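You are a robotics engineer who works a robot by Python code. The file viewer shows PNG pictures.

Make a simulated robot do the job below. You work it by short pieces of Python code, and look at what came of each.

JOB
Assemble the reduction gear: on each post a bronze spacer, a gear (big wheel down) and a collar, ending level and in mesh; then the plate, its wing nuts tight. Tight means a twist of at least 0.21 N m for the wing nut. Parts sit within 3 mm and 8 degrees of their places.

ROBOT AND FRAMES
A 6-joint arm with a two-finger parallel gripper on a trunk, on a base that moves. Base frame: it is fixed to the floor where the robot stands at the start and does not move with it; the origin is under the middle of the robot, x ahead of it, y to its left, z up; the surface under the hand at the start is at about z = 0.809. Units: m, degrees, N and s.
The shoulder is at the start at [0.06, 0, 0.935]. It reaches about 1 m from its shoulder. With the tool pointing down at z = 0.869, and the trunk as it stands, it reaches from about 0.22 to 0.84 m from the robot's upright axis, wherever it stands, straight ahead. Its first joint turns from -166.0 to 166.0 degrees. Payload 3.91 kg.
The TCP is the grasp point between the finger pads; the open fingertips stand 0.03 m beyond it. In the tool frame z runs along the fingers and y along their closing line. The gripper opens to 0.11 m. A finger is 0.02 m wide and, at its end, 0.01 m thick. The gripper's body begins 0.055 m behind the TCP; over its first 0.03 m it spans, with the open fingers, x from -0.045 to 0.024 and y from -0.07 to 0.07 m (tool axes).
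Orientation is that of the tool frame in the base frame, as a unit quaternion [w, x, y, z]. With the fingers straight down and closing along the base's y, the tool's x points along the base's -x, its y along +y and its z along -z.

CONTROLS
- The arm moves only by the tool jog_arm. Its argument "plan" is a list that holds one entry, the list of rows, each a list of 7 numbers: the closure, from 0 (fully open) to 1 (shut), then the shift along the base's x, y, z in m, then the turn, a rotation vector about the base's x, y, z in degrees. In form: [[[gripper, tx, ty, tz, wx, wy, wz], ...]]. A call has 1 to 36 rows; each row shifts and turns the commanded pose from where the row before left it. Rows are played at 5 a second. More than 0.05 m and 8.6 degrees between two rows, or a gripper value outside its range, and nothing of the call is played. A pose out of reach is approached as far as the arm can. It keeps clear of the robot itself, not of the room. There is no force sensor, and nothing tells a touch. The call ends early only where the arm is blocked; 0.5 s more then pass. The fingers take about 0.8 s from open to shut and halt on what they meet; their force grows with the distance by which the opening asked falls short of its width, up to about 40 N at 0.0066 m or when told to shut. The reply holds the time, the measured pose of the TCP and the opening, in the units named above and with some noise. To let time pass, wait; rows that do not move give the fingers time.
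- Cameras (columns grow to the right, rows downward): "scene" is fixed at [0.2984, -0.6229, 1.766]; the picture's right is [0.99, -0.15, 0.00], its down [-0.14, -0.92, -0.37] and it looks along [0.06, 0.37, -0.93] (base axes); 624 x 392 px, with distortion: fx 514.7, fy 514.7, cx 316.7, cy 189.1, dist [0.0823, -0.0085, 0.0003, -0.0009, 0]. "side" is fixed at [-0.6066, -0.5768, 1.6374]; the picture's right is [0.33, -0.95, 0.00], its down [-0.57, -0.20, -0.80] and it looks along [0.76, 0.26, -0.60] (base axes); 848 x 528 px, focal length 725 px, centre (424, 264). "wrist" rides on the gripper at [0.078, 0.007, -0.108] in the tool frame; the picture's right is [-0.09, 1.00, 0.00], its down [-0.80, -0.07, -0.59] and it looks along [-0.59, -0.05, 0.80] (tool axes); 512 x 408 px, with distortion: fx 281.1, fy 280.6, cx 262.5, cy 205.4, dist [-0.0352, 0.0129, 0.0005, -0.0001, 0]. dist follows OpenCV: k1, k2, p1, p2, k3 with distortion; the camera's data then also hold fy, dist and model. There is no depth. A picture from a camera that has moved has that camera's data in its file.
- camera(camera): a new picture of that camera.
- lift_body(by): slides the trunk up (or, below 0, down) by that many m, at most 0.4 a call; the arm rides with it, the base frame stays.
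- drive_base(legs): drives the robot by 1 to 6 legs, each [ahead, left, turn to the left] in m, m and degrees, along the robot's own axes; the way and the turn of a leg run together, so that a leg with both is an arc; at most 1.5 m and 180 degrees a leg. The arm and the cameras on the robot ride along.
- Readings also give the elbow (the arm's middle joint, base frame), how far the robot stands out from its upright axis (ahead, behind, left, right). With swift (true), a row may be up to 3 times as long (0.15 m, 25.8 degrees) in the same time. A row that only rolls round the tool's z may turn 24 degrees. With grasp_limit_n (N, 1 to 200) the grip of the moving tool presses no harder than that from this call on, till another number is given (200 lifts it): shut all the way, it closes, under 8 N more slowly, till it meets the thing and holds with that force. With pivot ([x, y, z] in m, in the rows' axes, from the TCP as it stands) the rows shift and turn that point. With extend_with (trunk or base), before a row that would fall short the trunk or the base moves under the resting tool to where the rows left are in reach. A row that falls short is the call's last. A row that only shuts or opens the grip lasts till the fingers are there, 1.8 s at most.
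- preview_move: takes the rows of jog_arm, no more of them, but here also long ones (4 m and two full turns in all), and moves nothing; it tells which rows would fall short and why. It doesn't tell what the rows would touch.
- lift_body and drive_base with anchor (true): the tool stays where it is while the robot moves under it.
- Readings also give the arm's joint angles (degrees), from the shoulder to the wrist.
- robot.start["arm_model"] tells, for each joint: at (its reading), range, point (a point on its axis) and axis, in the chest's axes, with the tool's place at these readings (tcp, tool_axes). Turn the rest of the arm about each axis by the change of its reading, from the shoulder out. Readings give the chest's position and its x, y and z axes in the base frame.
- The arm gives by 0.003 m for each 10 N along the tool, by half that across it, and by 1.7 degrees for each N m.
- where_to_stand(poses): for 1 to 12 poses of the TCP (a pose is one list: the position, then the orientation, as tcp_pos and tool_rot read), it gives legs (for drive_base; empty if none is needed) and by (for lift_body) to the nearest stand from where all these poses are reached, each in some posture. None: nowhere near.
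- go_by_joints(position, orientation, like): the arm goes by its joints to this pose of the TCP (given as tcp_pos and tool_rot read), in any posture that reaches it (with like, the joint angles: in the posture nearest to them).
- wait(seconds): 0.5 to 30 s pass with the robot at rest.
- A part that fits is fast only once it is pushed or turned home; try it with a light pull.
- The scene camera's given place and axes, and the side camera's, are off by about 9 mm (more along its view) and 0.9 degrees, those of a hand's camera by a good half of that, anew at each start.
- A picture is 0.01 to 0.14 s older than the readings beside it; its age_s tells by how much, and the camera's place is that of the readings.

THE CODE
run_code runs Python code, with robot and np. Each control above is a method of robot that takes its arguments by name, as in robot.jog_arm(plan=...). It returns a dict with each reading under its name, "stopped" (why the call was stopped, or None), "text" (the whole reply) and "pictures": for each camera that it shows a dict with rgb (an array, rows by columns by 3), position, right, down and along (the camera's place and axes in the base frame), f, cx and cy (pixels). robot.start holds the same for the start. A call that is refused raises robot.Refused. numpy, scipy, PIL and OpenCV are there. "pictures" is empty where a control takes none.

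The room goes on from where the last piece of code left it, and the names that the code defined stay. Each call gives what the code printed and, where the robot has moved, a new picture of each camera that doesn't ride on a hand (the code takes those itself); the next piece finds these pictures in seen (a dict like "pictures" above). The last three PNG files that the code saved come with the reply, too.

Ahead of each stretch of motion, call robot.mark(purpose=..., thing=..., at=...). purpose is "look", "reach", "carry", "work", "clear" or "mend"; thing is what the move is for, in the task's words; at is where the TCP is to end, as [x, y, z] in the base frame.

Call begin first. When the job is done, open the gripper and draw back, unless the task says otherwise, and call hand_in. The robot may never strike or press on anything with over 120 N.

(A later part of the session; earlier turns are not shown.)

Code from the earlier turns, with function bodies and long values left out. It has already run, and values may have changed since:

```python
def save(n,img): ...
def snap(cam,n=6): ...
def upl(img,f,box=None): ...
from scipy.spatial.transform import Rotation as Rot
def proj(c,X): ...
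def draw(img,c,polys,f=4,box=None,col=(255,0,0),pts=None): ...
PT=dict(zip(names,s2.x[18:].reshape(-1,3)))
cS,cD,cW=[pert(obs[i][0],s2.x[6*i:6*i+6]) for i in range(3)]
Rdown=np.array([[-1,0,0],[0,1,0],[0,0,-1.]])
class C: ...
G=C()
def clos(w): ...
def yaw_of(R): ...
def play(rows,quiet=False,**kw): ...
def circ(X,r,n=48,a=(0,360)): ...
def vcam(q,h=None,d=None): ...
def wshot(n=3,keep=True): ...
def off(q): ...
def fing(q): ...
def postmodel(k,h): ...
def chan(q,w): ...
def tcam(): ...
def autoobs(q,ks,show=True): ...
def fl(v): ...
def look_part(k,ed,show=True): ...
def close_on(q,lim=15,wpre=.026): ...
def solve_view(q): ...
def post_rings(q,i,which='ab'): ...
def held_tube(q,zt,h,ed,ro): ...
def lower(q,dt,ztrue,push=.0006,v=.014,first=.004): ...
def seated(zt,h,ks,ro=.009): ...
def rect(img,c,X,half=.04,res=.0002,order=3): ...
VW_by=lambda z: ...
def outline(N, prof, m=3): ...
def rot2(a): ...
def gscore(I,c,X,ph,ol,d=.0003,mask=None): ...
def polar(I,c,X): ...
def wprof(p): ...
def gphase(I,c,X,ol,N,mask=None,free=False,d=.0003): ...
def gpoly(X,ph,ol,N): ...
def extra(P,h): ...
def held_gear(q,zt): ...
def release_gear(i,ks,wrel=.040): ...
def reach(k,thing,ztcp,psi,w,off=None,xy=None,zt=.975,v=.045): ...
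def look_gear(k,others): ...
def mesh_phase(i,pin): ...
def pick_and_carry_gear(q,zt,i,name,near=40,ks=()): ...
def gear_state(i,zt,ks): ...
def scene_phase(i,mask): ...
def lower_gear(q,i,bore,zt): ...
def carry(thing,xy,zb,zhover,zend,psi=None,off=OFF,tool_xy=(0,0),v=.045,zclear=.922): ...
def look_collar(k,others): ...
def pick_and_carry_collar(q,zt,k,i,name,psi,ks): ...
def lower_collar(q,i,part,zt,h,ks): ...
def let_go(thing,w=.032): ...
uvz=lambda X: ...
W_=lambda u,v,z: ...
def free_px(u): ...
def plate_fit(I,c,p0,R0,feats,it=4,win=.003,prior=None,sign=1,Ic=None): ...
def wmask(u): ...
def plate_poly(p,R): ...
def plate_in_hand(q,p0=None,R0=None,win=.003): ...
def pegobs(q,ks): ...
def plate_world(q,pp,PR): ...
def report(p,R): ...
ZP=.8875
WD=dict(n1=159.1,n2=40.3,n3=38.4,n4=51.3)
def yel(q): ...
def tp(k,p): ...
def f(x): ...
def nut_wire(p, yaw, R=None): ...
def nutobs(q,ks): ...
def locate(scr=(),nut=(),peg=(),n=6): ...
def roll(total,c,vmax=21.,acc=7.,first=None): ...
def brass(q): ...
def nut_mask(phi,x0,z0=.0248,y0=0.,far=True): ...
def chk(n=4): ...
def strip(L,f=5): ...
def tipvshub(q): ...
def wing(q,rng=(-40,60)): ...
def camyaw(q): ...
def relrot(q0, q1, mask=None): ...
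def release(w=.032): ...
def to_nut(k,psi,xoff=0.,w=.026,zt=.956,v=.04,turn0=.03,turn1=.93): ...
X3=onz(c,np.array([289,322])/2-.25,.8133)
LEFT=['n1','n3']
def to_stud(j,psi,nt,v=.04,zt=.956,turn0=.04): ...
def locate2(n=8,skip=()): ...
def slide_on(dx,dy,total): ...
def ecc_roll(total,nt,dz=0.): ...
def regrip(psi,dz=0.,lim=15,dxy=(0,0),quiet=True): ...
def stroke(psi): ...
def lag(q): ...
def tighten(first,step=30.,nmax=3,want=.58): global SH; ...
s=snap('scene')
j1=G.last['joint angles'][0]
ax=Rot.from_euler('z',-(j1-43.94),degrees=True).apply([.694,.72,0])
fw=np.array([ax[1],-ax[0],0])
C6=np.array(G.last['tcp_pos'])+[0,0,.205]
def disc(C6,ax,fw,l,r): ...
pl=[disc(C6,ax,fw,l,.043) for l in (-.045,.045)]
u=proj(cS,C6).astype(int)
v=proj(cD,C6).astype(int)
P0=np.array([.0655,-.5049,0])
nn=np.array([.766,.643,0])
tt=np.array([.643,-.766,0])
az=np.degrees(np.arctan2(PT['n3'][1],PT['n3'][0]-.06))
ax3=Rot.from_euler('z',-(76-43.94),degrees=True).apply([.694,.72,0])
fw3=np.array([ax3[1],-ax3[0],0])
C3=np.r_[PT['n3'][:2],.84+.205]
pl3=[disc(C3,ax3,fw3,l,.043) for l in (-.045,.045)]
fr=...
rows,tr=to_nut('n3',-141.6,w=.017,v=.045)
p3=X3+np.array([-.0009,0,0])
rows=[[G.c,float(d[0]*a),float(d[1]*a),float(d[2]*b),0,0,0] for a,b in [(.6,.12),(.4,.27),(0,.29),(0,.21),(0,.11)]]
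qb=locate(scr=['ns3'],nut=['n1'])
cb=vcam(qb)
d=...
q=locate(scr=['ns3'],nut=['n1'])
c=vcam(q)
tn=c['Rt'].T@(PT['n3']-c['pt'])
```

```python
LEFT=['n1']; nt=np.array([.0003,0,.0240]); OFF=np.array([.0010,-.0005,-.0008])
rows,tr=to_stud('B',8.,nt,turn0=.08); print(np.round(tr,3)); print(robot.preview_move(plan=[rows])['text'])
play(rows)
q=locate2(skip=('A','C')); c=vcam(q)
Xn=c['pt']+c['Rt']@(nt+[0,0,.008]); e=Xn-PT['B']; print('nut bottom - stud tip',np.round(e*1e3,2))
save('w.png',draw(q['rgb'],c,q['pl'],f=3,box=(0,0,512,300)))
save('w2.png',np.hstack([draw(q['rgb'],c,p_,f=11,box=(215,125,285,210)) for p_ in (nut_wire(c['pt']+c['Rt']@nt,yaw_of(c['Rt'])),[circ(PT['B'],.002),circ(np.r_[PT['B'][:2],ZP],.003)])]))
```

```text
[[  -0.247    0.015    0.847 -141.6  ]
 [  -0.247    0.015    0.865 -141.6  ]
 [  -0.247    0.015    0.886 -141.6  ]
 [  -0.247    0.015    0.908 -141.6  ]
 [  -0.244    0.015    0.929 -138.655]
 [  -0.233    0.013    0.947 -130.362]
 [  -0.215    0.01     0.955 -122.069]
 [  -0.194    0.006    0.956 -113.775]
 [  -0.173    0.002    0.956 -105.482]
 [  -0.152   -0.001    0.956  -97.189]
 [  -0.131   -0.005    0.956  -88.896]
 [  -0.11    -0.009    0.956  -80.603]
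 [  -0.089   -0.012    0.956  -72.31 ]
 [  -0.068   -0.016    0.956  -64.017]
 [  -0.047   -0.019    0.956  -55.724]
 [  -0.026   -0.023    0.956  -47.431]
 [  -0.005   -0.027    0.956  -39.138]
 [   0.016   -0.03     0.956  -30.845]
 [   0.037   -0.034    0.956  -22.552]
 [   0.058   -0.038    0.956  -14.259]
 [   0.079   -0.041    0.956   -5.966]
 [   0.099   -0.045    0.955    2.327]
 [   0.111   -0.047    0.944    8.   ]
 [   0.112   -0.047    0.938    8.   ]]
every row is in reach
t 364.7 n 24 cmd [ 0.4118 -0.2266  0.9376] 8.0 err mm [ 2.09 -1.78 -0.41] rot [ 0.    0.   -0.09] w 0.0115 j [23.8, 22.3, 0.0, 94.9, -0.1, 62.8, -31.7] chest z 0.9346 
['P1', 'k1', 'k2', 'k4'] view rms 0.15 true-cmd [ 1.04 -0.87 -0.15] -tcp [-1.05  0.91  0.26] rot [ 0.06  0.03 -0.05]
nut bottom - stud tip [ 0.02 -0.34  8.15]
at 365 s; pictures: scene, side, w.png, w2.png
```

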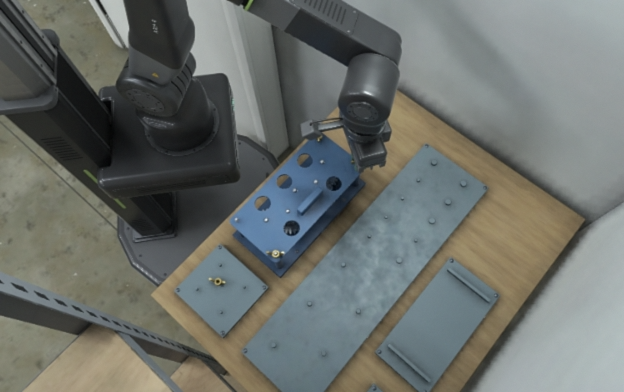

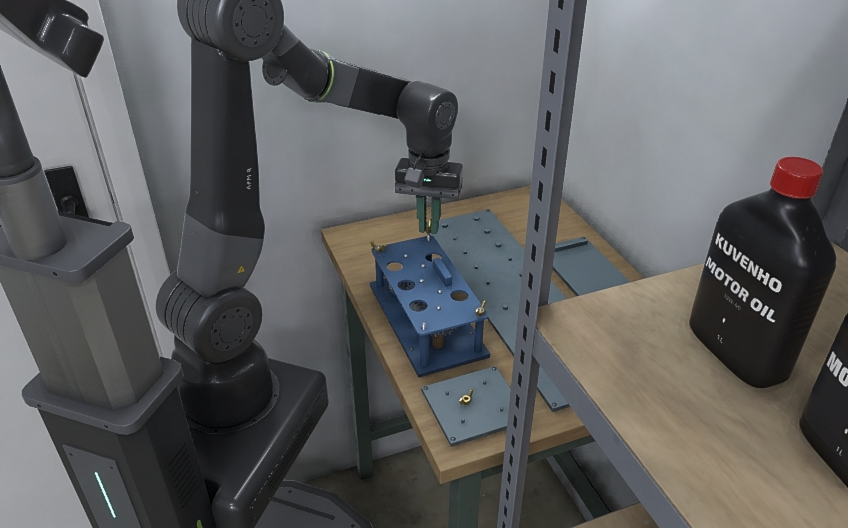

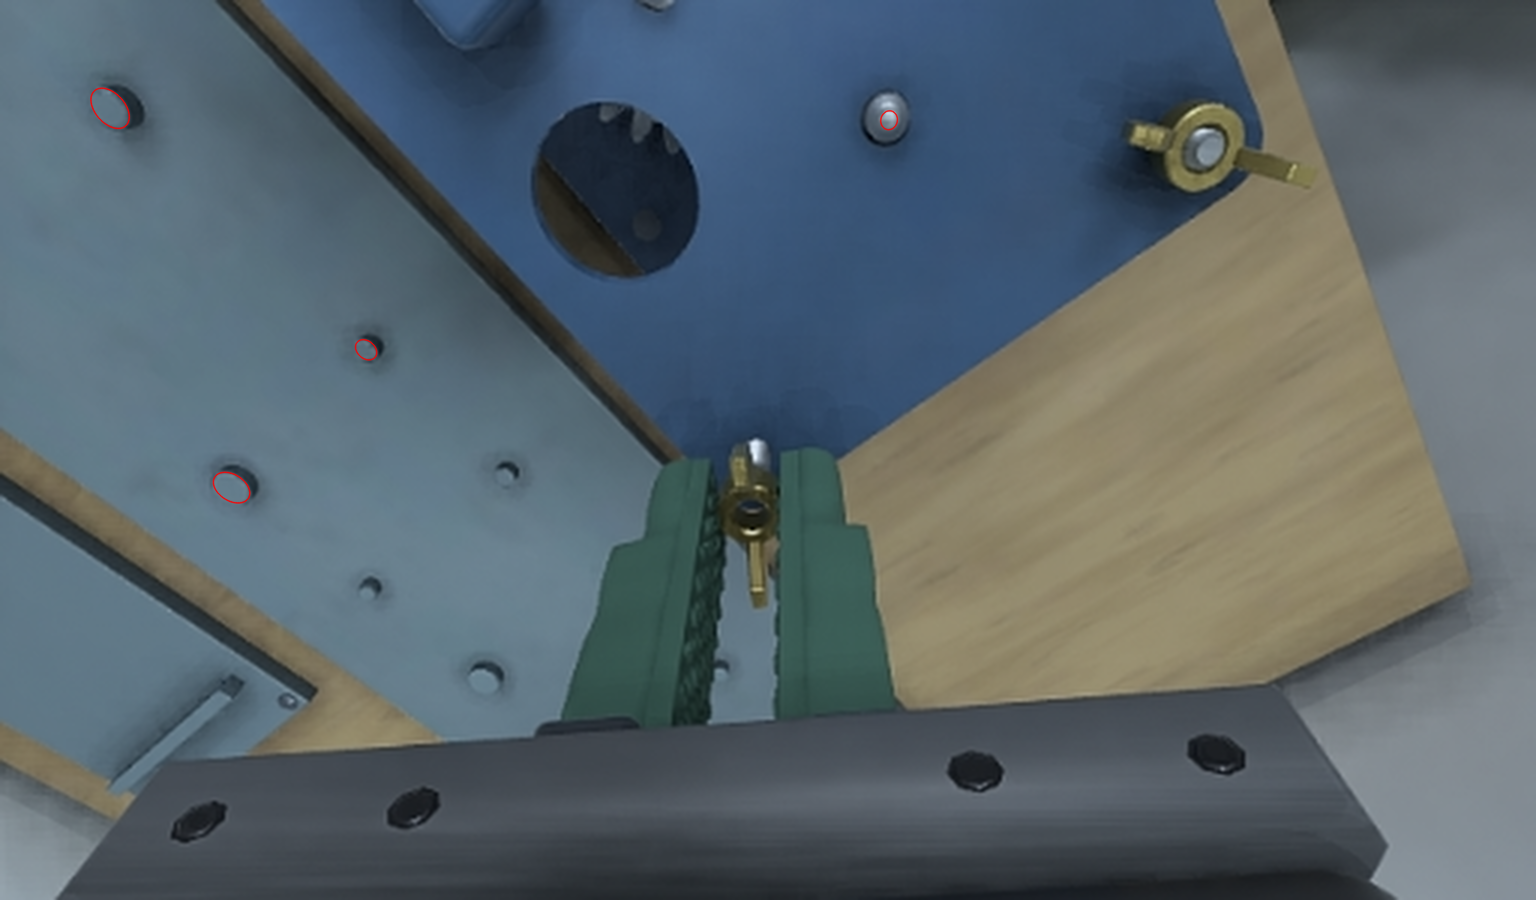

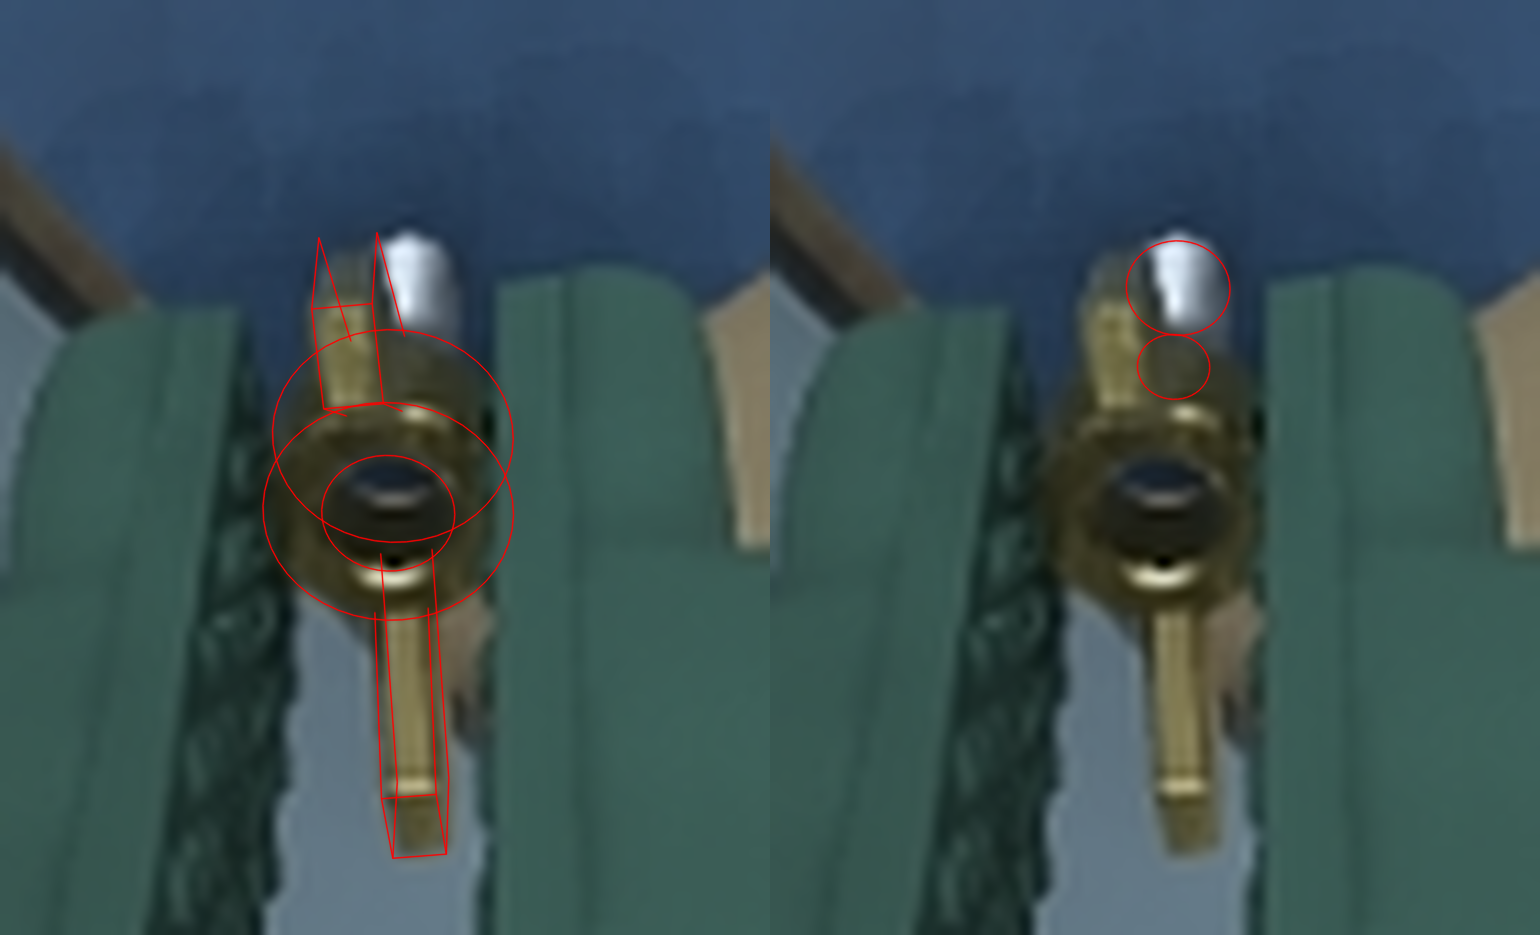

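```python
q_prev=q
slide_on(-.0001,.0003,.0162)
q=locate2(skip=('C',)); c=vcam(q)
Xn=c['pt']+c['Rt']@(nt+[0,0,.008]); print('nut bottom - stud tip',np.round((Xn-PT['B'])*1e3,2))
save('w2.png',np.hstack([upl(z_['rgb'],11,(215,135,285,220)) for z_ in (q_prev,q)]))
```

```text
t 366.1 n 7 cmd [ 0.4117 -0.2263  0.9214] 8.0 err mm [ 1.39 -0.68  2.79] rot [ 0.11  0.12 -0.2 ] w 0.0115 j [23.9, 23.5, 0.0, 95.9, 0.0, 60.7, -31.8] chest z 0.9348 
['A', 'P1', 'k1', 'k2', 'k3', 'k4'] view rms 0.33 true-cmd [ 0.55 -0.99  2.44] -tcp [-0.84 -0.31 -0.35] rot [ 0.1   0.03 -0.21]
nut bottom - stud tip [-0.57 -0.13 -5.46]
at 366 s; pictures: scene, side, w2.png
```

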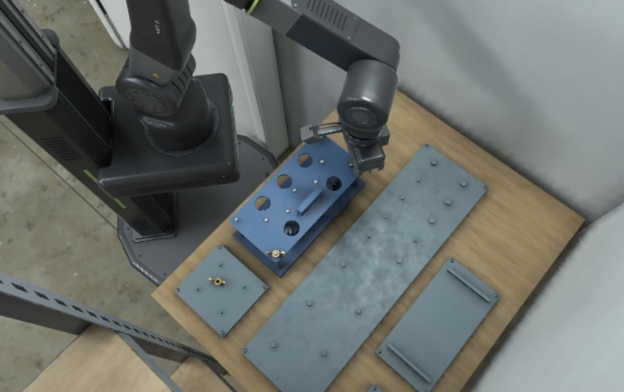

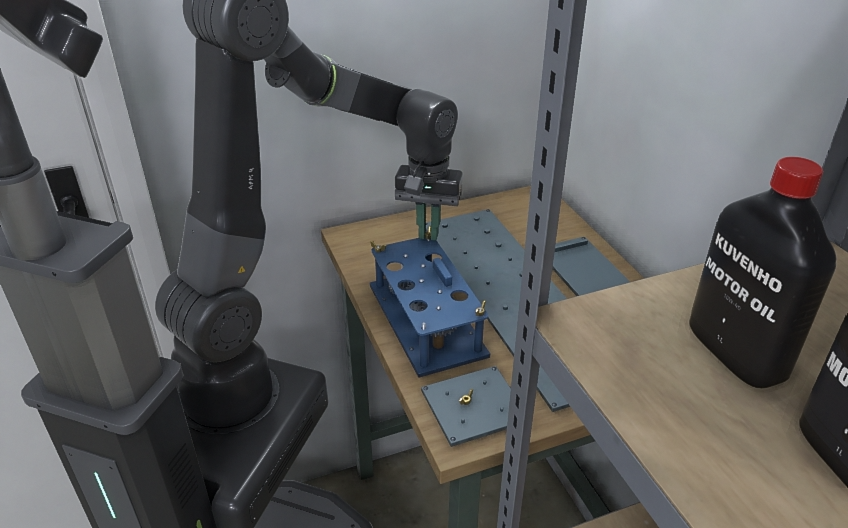

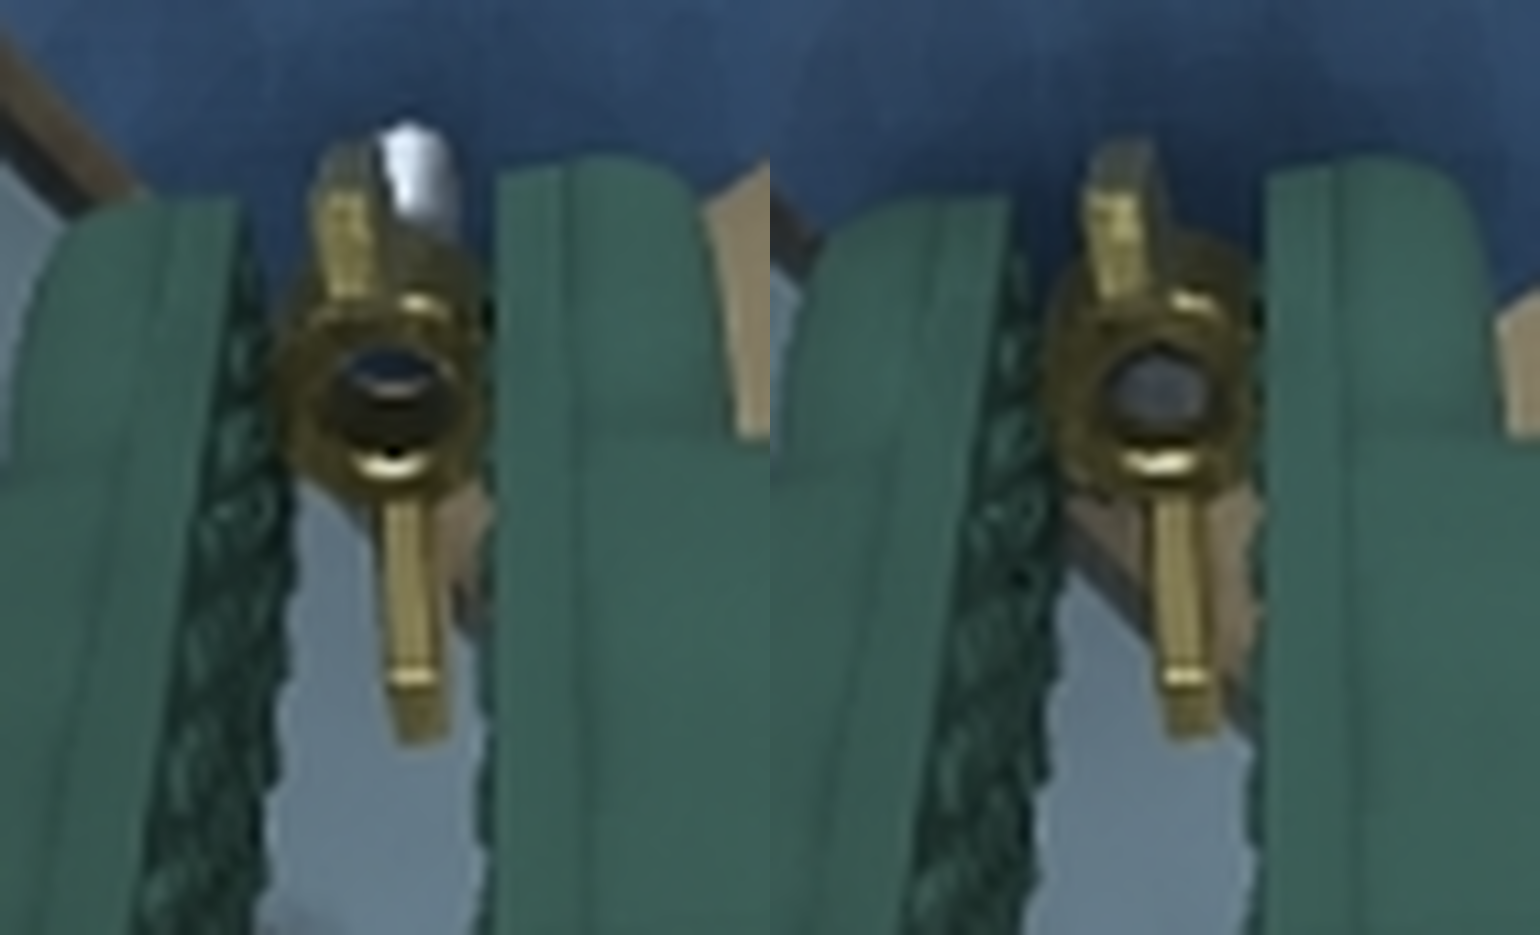

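```python
robot.mark(purpose='work',thing='wing nut',at=fl([*PT['B'][:2],.921]))
SH=[]
stroke(-194.); q=chk(); z1=q['tcp'][2]
regrip(146.,0.,quiet=False); q=chk(); assert G.last['width']<.0135
for i in range(2):
    stroke(-194.); q=chk(); assert G.last['width']<.0135 and G.rerr[2]<.8
    regrip(146.,-.0004); q=chk(); assert G.last['width']<.0135
save('w.png',strip(SH,5))
```

```text
psi -194.0 wing 2.0 x0 -0.9 w 0.0115 yaw err 0.22 / 0.13  z 0.9238
t 375.7 n 19 cmd [ 0.4117 -0.2263  0.9214] 146.0 err mm [ 0.99 -1.98  1.29] rot [ 0.11 -0.03  0.17] w 0.0122 j [24.0, 23.6, 0.0, 96.2, 0.1, 60.2, -170.2] chest z 0.9346 
   psi 146.0 wing 21.5 x0 -1.9 w 0.0122 yaw err 0.17 / -0.01  z 0.9221
   psi -194.0 wing 24.0 x0 -1.9 w 0.0122 yaw err 0.22 / -0.08  z 0.9209
   psi 146.0 wing 23.5 x0 -1.9 w 0.0126 yaw err 0.17 / 0.09  z 0.9215
   psi -194.0 wing 23.5 x0 -1.9 w 0.0125 yaw err -0.25 / -0.27  z 0.9207
   psi 146.0 wing 22.0 x0 -1.9 w 0.0125 yaw err 0.17 / 0.17  z 0.9208
at 397 s; pictures: scene, side, w.png
```

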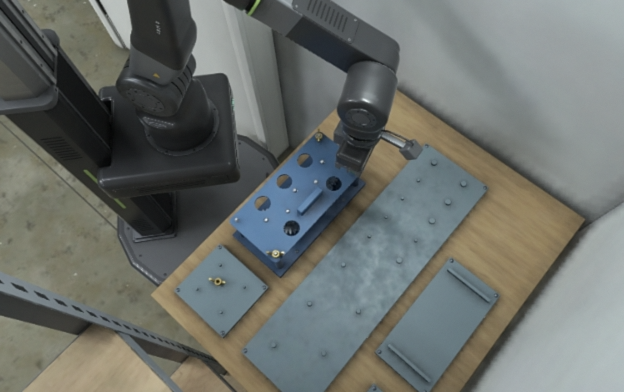

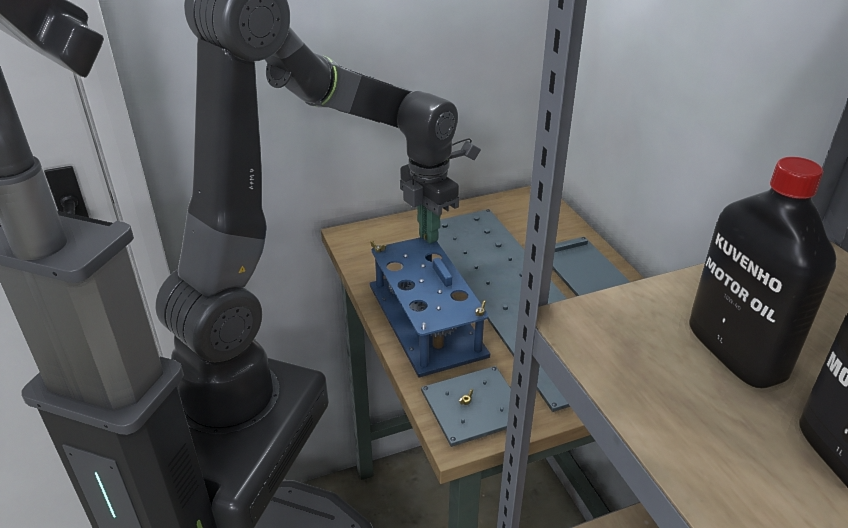

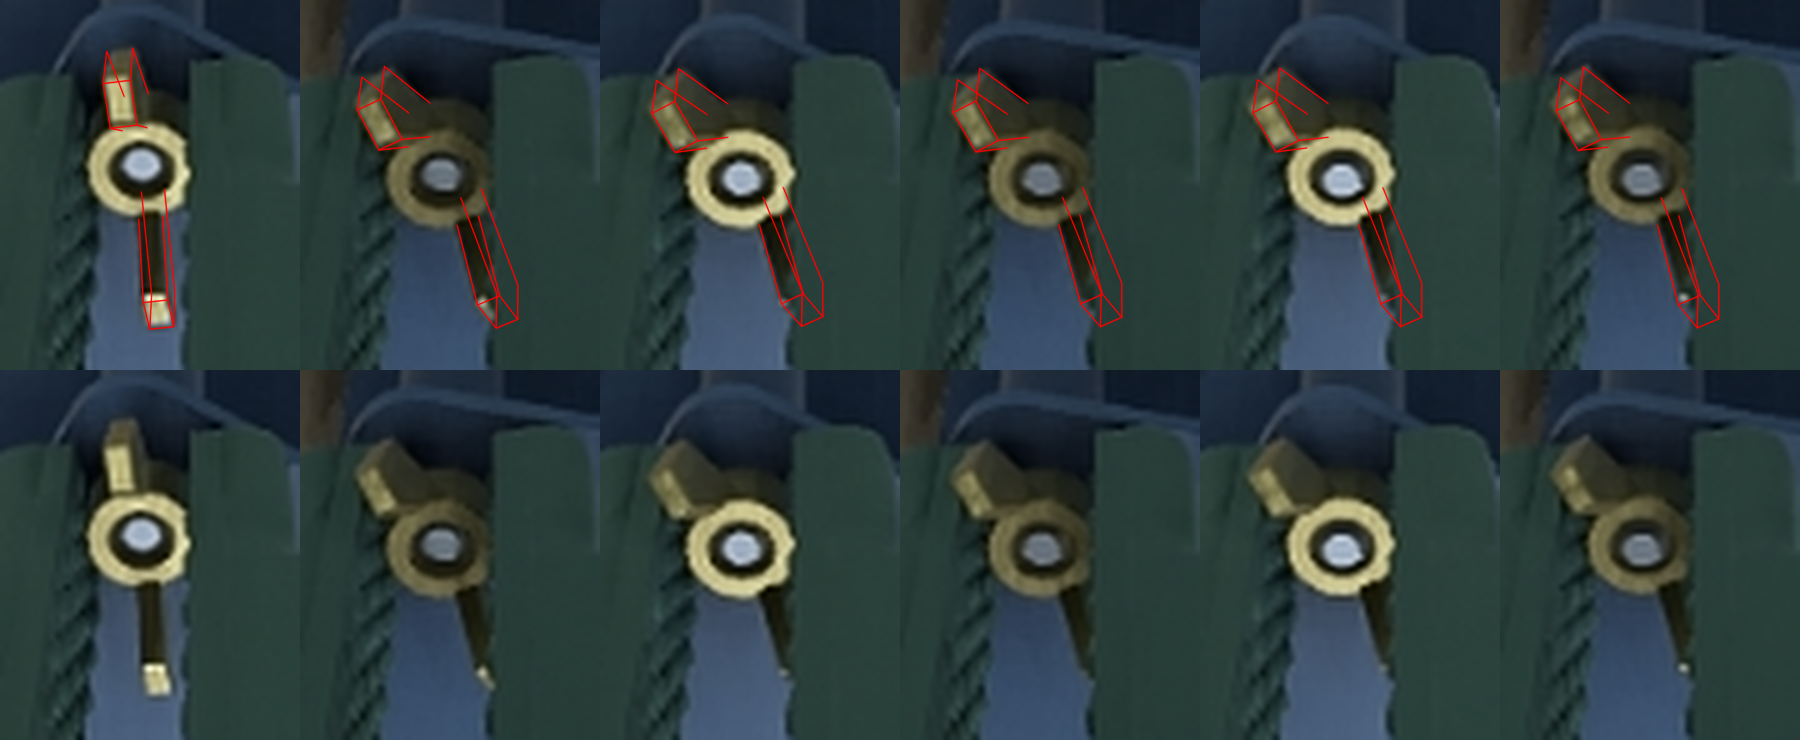

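```python
SH=[]
stroke(-194.); q=chk(); assert G.last['width']<.0135 and G.rerr[2]<.6
regrip(146.,-.0003); q=chk(); assert G.last['width']<.0135
S0=SH[:]
q=tighten(235.,step=25.,nmax=3)
save('w.png',strip(S0+SH,5))
```

```text
psi -194.0 wing 23.5 x0 -1.7 w 0.0125 yaw err -0.25 / -0.37  z 0.9194
   psi 146.0 wing 21.5 x0 -1.9 w 0.0125 yaw err 0.39 / 0.17  z 0.9196
   psi -89.0 wing 25.0 x0 -1.3 w 0.0125 yaw err 0.21 / 0.14  z 0.9198
   psi -114.0 wing 25.0 x0 -1.1 w 0.0126 yaw err 0.33 / 0.10  z 0.9193
   psi -139.0 wing 25.5 x0 -1.1 w 0.0127 yaw err 0.58 / 0.44  z 0.9189
   psi -164.0 wing 25.5 x0 -1.5 w 0.0131 yaw err 0.68 / 0.59  z 0.9191
lags [0.24 0.28 0.58 0.7 ]
at 414 s; pictures: scene, side, w.png
```

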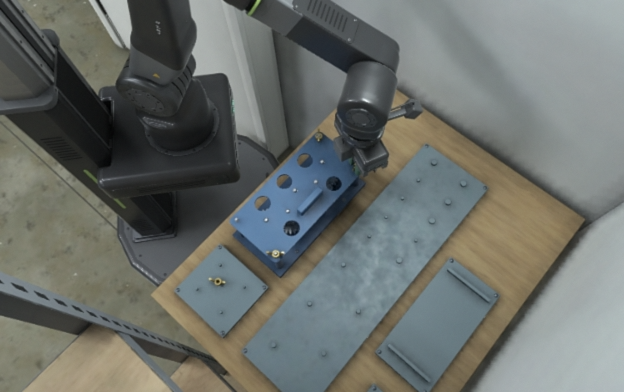

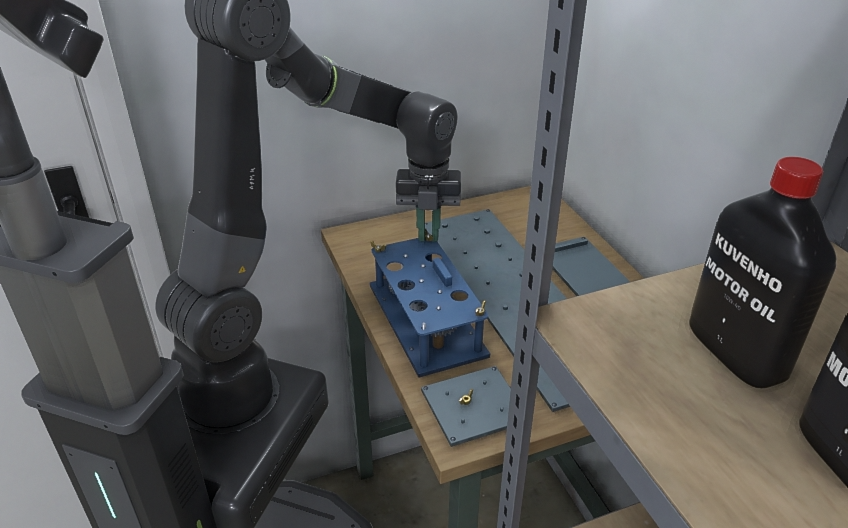

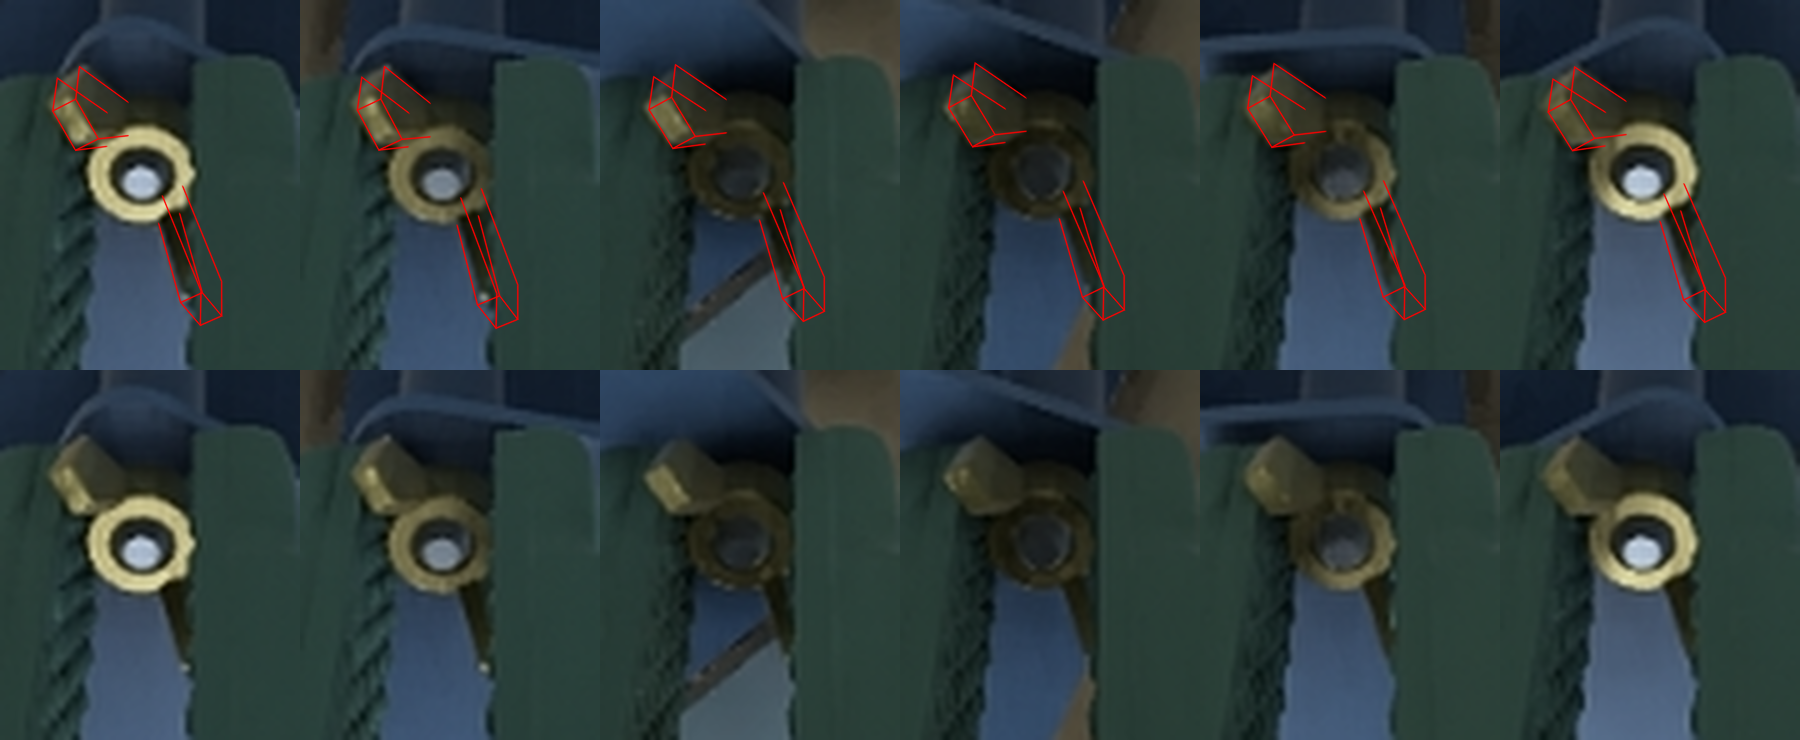

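```python
e0=G.rerr[2]; q0,q1=release()
sb=-np.degrees(relrot(q0,q1)[0][5])
save('w3.png',np.hstack([upl(z_['rgb'],10,(215,135,290,210)) for z_ in (q0,q1)]))
assert sb>.5
OFF=np.array([.0003,-.0008,-.0008])
rows,tr=to_nut('n1',-21.5,w=.022,v=.045,turn1=.9)
for i,r in enumerate(rows): r[0]=clos(.022) if i>=4 else G.c
print(np.round(tr,3)); print(robot.preview_move(plan=[rows])['text'])
play(rows)
q=wshot(8,keep=False); c=vcam(q)
q['pl']=autoobs(q,[k for k in ['ns1','ns2','ns3'] if free_px(proj(c,PT[k]))])+nutobs(q,['n1']); solve_view(q); c=vcam(q)
tn=c['Rt'].T@(PT['n1']-c['pt']); print('nut in tool',np.round(tn*1e3,2))
save('w.png',draw(q['rgb'],c,q['pl']+fing(q),f=2))
save('w2.png',draw(q['rgb'],c,nut_wire(PT['n1'],WD['n1']),f=9,box=(195,105,305,205)))
```

```text
spring-back 0.55 deg by picture (54 points, 0.15 px), 0.36 by readings -> 0.33 N m [ 1.11 -0.78  1.22] [0.11 0.04] w 0.0319
[[   0.112   -0.047    0.926 -164.   ]
 [   0.111   -0.047    0.944 -164.   ]
 [   0.098   -0.044    0.956 -158.426]
 [   0.078   -0.04     0.956 -150.398]
 [   0.058   -0.036    0.956 -142.37 ]
 [   0.039   -0.032    0.956 -134.342]
 [   0.019   -0.028    0.956 -126.314]
 [  -0.001   -0.024    0.956 -118.286]
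 [  -0.02    -0.02     0.956 -110.258]
 [  -0.04    -0.016    0.956 -102.229]
 [  -0.06    -0.012    0.956  -94.201]
 [  -0.08    -0.008    0.956  -86.173]
 [  -0.099   -0.004    0.956  -78.145]
 [  -0.119   -0.       0.956  -70.117]
 [  -0.139    0.004    0.956  -62.089]
 [  -0.158    0.008    0.956  -54.061]
 [  -0.178    0.012    0.955  -46.033]
 [  -0.196    0.015    0.947  -38.005]
 [  -0.207    0.018    0.931  -29.977]
 [  -0.209    0.018    0.911  -21.949]
 [  -0.209    0.018    0.891  -21.5  ]
 [  -0.209    0.018    0.873  -21.5  ]
 [  -0.209    0.018    0.867  -21.5  ]]
every row is in reach
t 419.4 n 23 cmd [ 0.1253 -0.3856  0.8668] -21.5 err mm [-1.15 -1.95 -0.1 ] rot [-0.04 -0.23  0.18] w 0.022 j [71.0, 26.0, 0.0, 104.1, 0.2, 49.7, -49.9] chest z 0.9348 
ns1 [4.02] 0.055 [-0.   -0.05  0.  ]
ns3 [4.03] 0.047 [-0.24  0.29  0.  ]
n1 [3.38 6.27] 0.114 [-0.06  0.55  0.  ]
view rms 0.30 true-cmd [-0.19 -1.47  0.56] -tcp [0.96 0.48 0.66] rot [ 0.   -0.19  0.2 ]
nut in tool [-0.06  0.74 51.26]
at 419 s; pictures: scene, side, w3.png, w.png, w2.png
```

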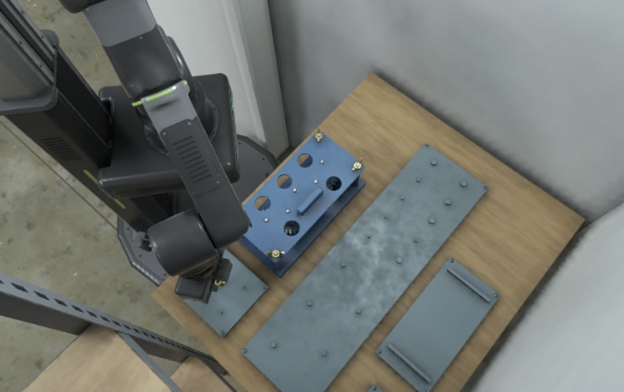

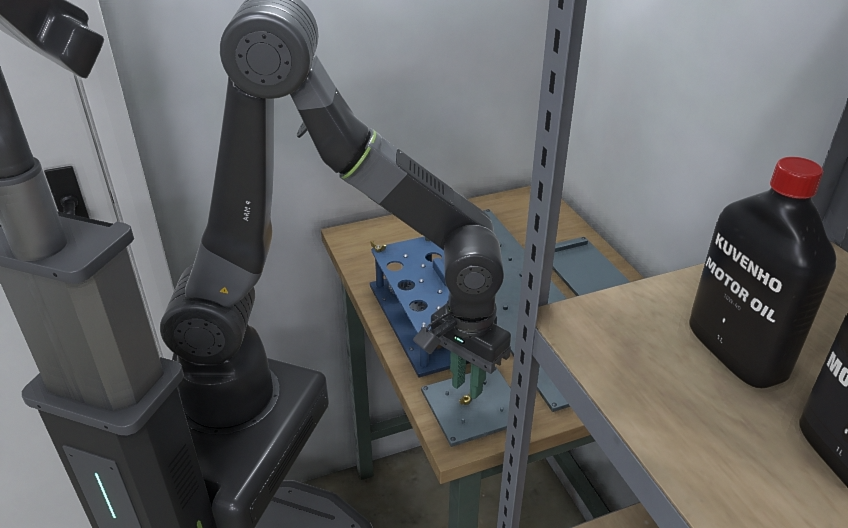

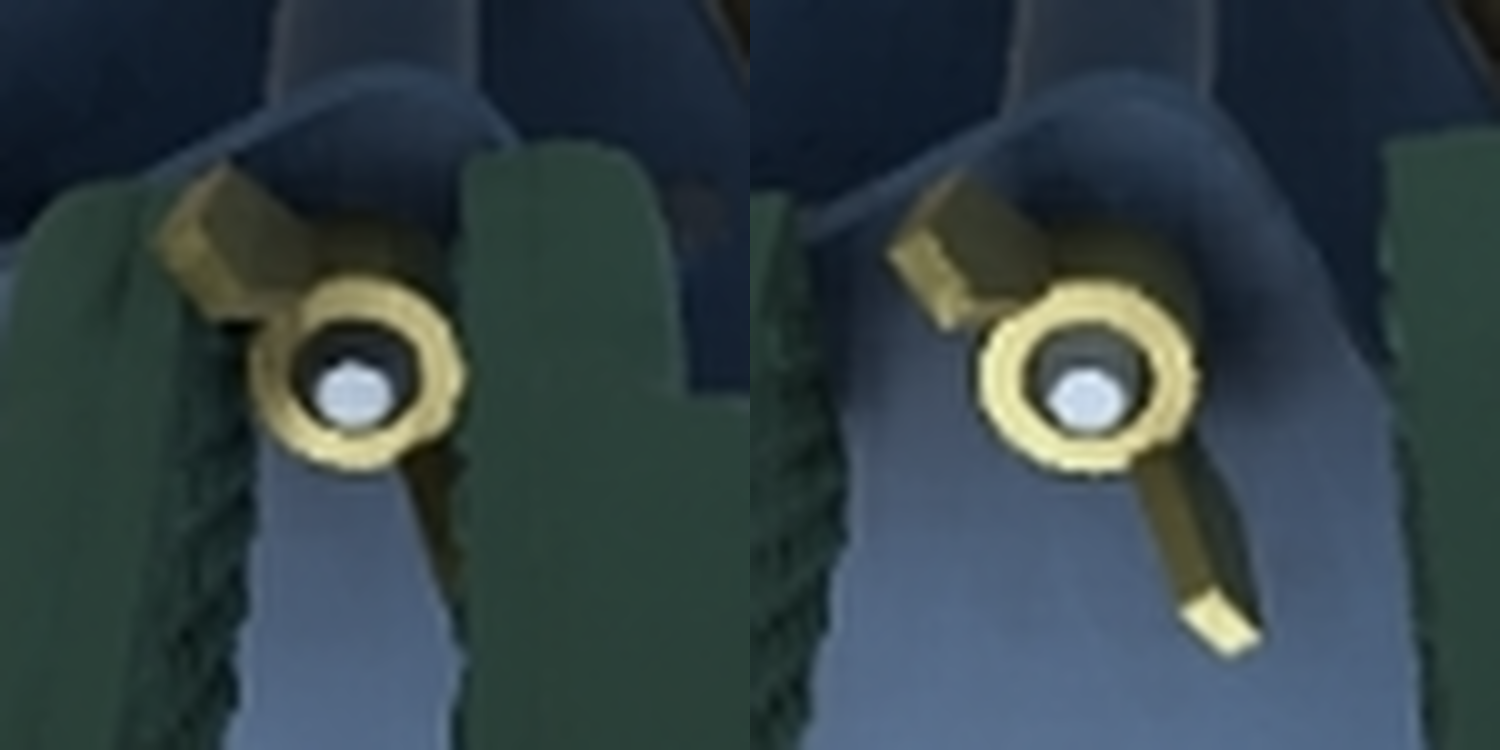

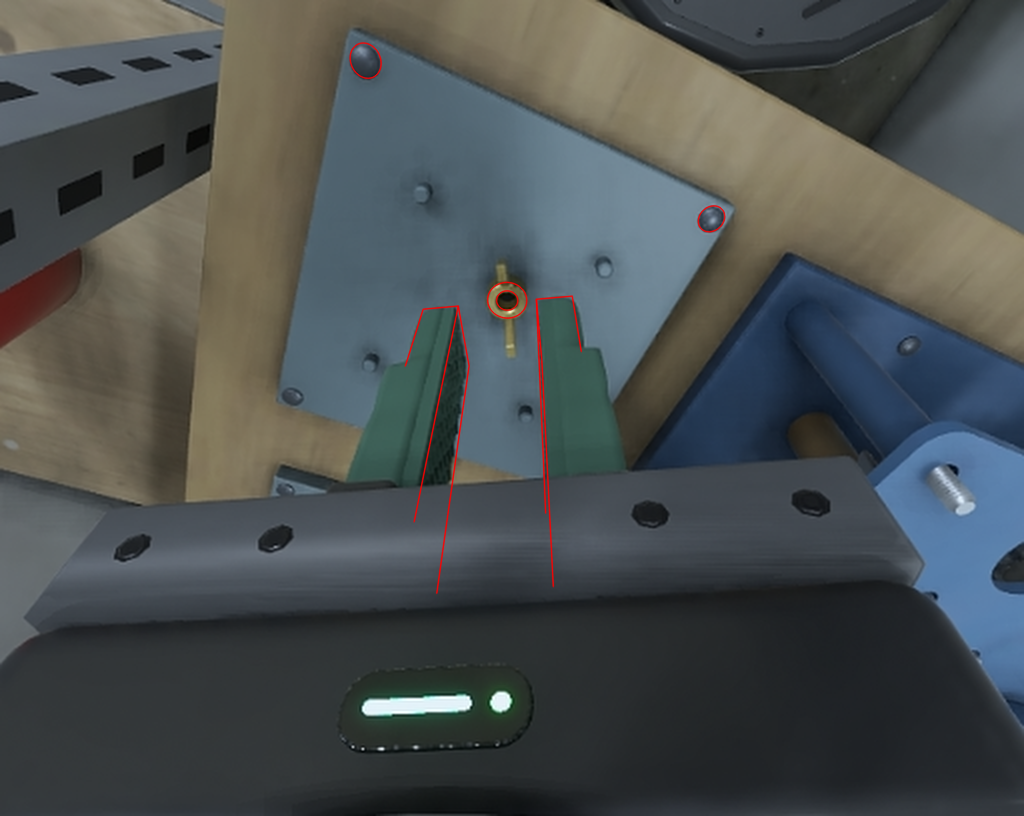

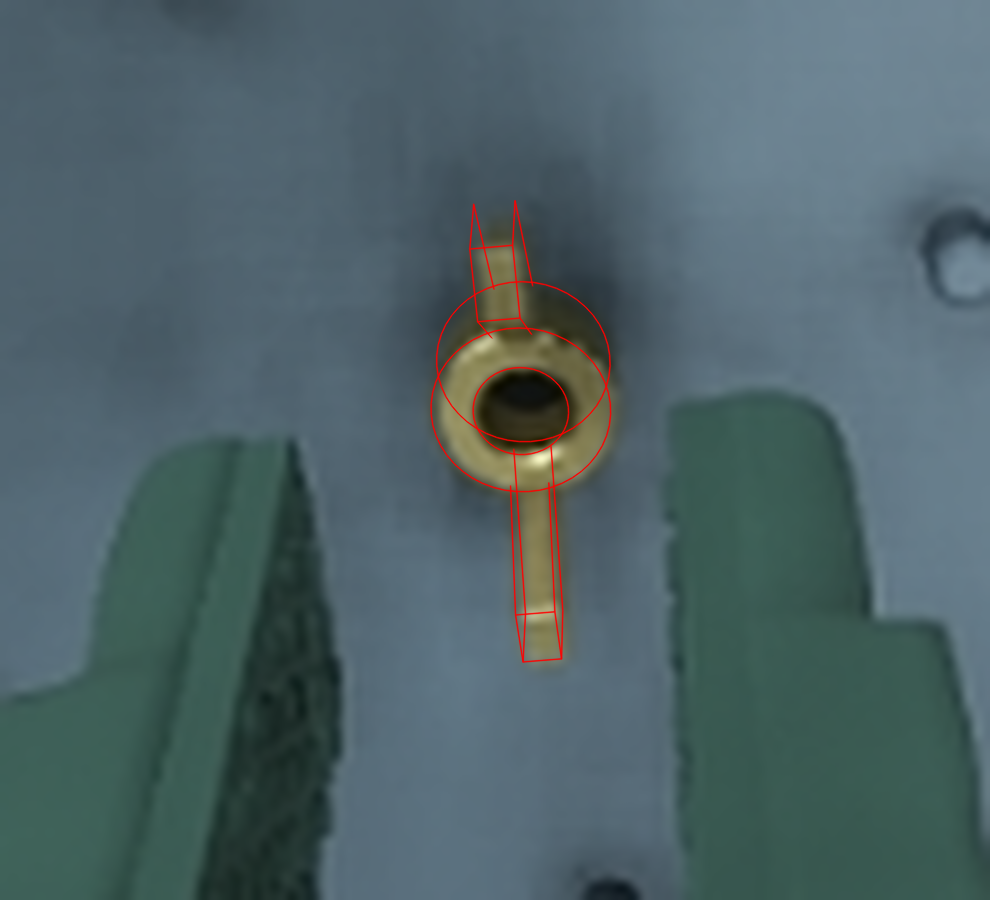

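```python
d=c['Rt']@(tn+[0,.0003,0]-[0,0,.0246]); print(np.round(d*1e3,2))
rows=[[G.c,float(d[0]*a),float(d[1]*a),float(d[2]*b),0,0,0] for a,b in [(.6,.12),(.4,.27),(0,.29),(0,.21),(0,.11)]]
play(rows+[[1.,0,0,0,0,0,0]],grasp_limit_n=20)
q=wshot(8,keep=False); c=vcam(q)
q['pl']=autoobs(q,[k for k in ['ns1','ns3'] if free_px(proj(c,PT[k]))]); solve_view(q); c=vcam(q)
tn=c['Rt'].T@(PT['n1']-c['pt']); print('nut in tool',np.round(tn*1e3,2))
save('w2.png',np.hstack([draw(q['rgb'],tcam(),p_,f=11,box=(215,135,285,220)) for p_ in (nut_wire(Rdown@tn,0),[])]))
```

```text
[  0.52   0.95 -26.66]
t 422.1 n 6 cmd [ 0.1258 -0.3846  0.8401] -21.5 err mm [-1.47 -2.7   0.96] rot [ 0.09 -0.13  0.18] w 0.0115 j [71.0, 29.1, 0.0, 105.6, 0.3, 45.3, -49.9] chest z 0.9348 
ns1 [4.03] 0.064 [-0.17 -0.32  0.  ]
ns3 [4.04] 0.04 [-0.55 -0.    0.  ]
view rms 0.09 true-cmd [-0.18 -1.13  0.38] -tcp [ 1.29  1.57 -0.58] rot [ 0.1  -0.17  0.24]
nut in tool [-0.14 -0.66 24.42]
at 422 s; pictures: scene, side, w2.png
```

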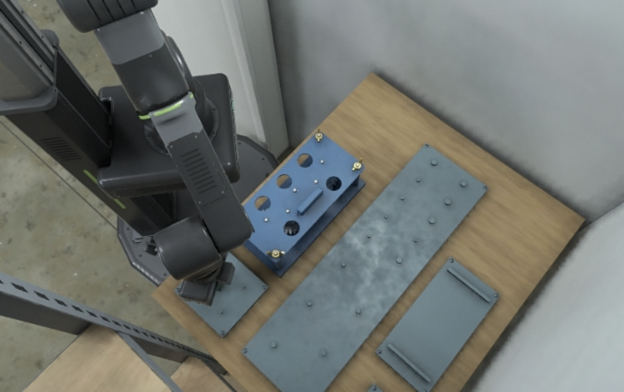

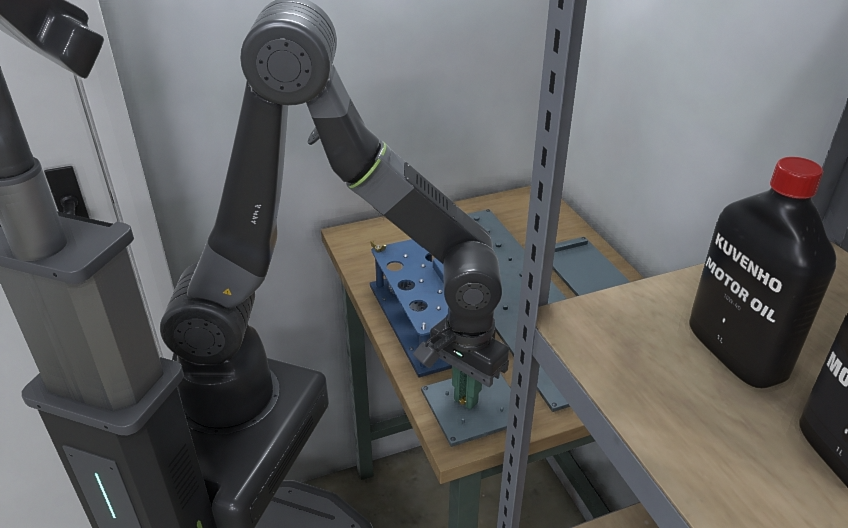

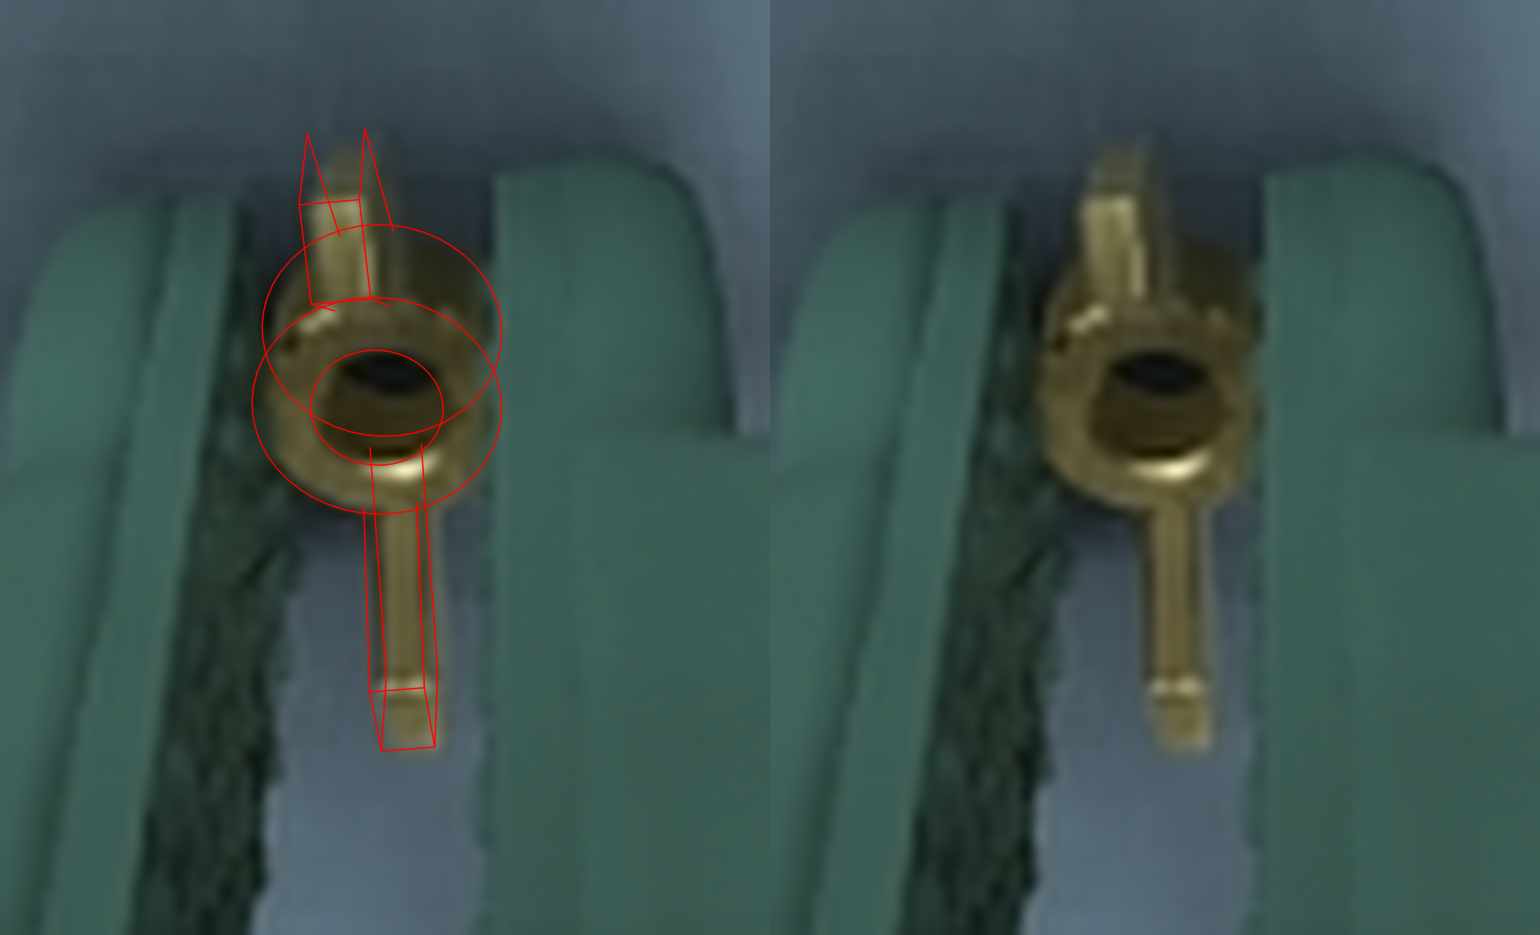

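```python
LEFT=[]; nt=np.array([-.0001,0,.0244]); OFF=np.array([.0006,-.0010,-.0005])
rows,tr=to_stud('D',12.,nt,v=.03,turn0=.04); print(np.round(tr,3)); print(robot.preview_move(plan=[rows])['text'])
play(rows)
q=locate2(skip=('A','B')); c=vcam(q)
Xn=c['pt']+c['Rt']@(nt+[0,0,.008]); e=Xn-PT['D']; print('nut bottom - stud tip',np.round(e*1e3,2))
save('w.png',draw(q['rgb'],c,q['pl'],f=3,box=(0,0,512,300)))
save('w2.png',np.hstack([draw(q['rgb'],c,p_,f=11,box=(215,125,285,210)) for p_ in (nut_wire(c['pt']+c['Rt']@nt,yaw_of(c['Rt'])),[circ(PT['D'],.002),circ(np.r_[PT['D'][:2],ZP],.003)])]))
```

```text
[[ -0.208   0.019   0.846 -21.5  ]
 [ -0.208   0.019   0.864 -21.5  ]
 [ -0.208   0.019   0.891 -19.288]
 [ -0.208   0.019   0.919 -13.823]
 [ -0.199   0.022   0.944  -8.358]
 [ -0.176   0.029   0.955  -2.892]
 [ -0.15    0.037   0.956   2.573]
 [ -0.124   0.045   0.956   8.038]
 [ -0.112   0.049   0.944  11.646]
 [ -0.112   0.049   0.938  12.   ]]
every row is in reach
t 424.4 n 10 cmd [ 0.1794 -0.2987  0.9377] 12.0 err mm [-1.63 -1.39 -0.25] rot [-0.02  0.23  0.06] w 0.0115 j [56.6, 10.6, 0.0, 109.6, -0.3, 60.0, -68.5] chest z 0.9348 
['ns1', 'ns2'] view rms 0.13 true-cmd [-1.4  -0.76  0.56] -tcp [0.23 0.63 0.81] rot [ 0.01  0.17 -0.16]
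nut bottom - stud tip [-2.09  0.24  8.56]
at 424 s; pictures: scene, side, w.png, w2.png
```

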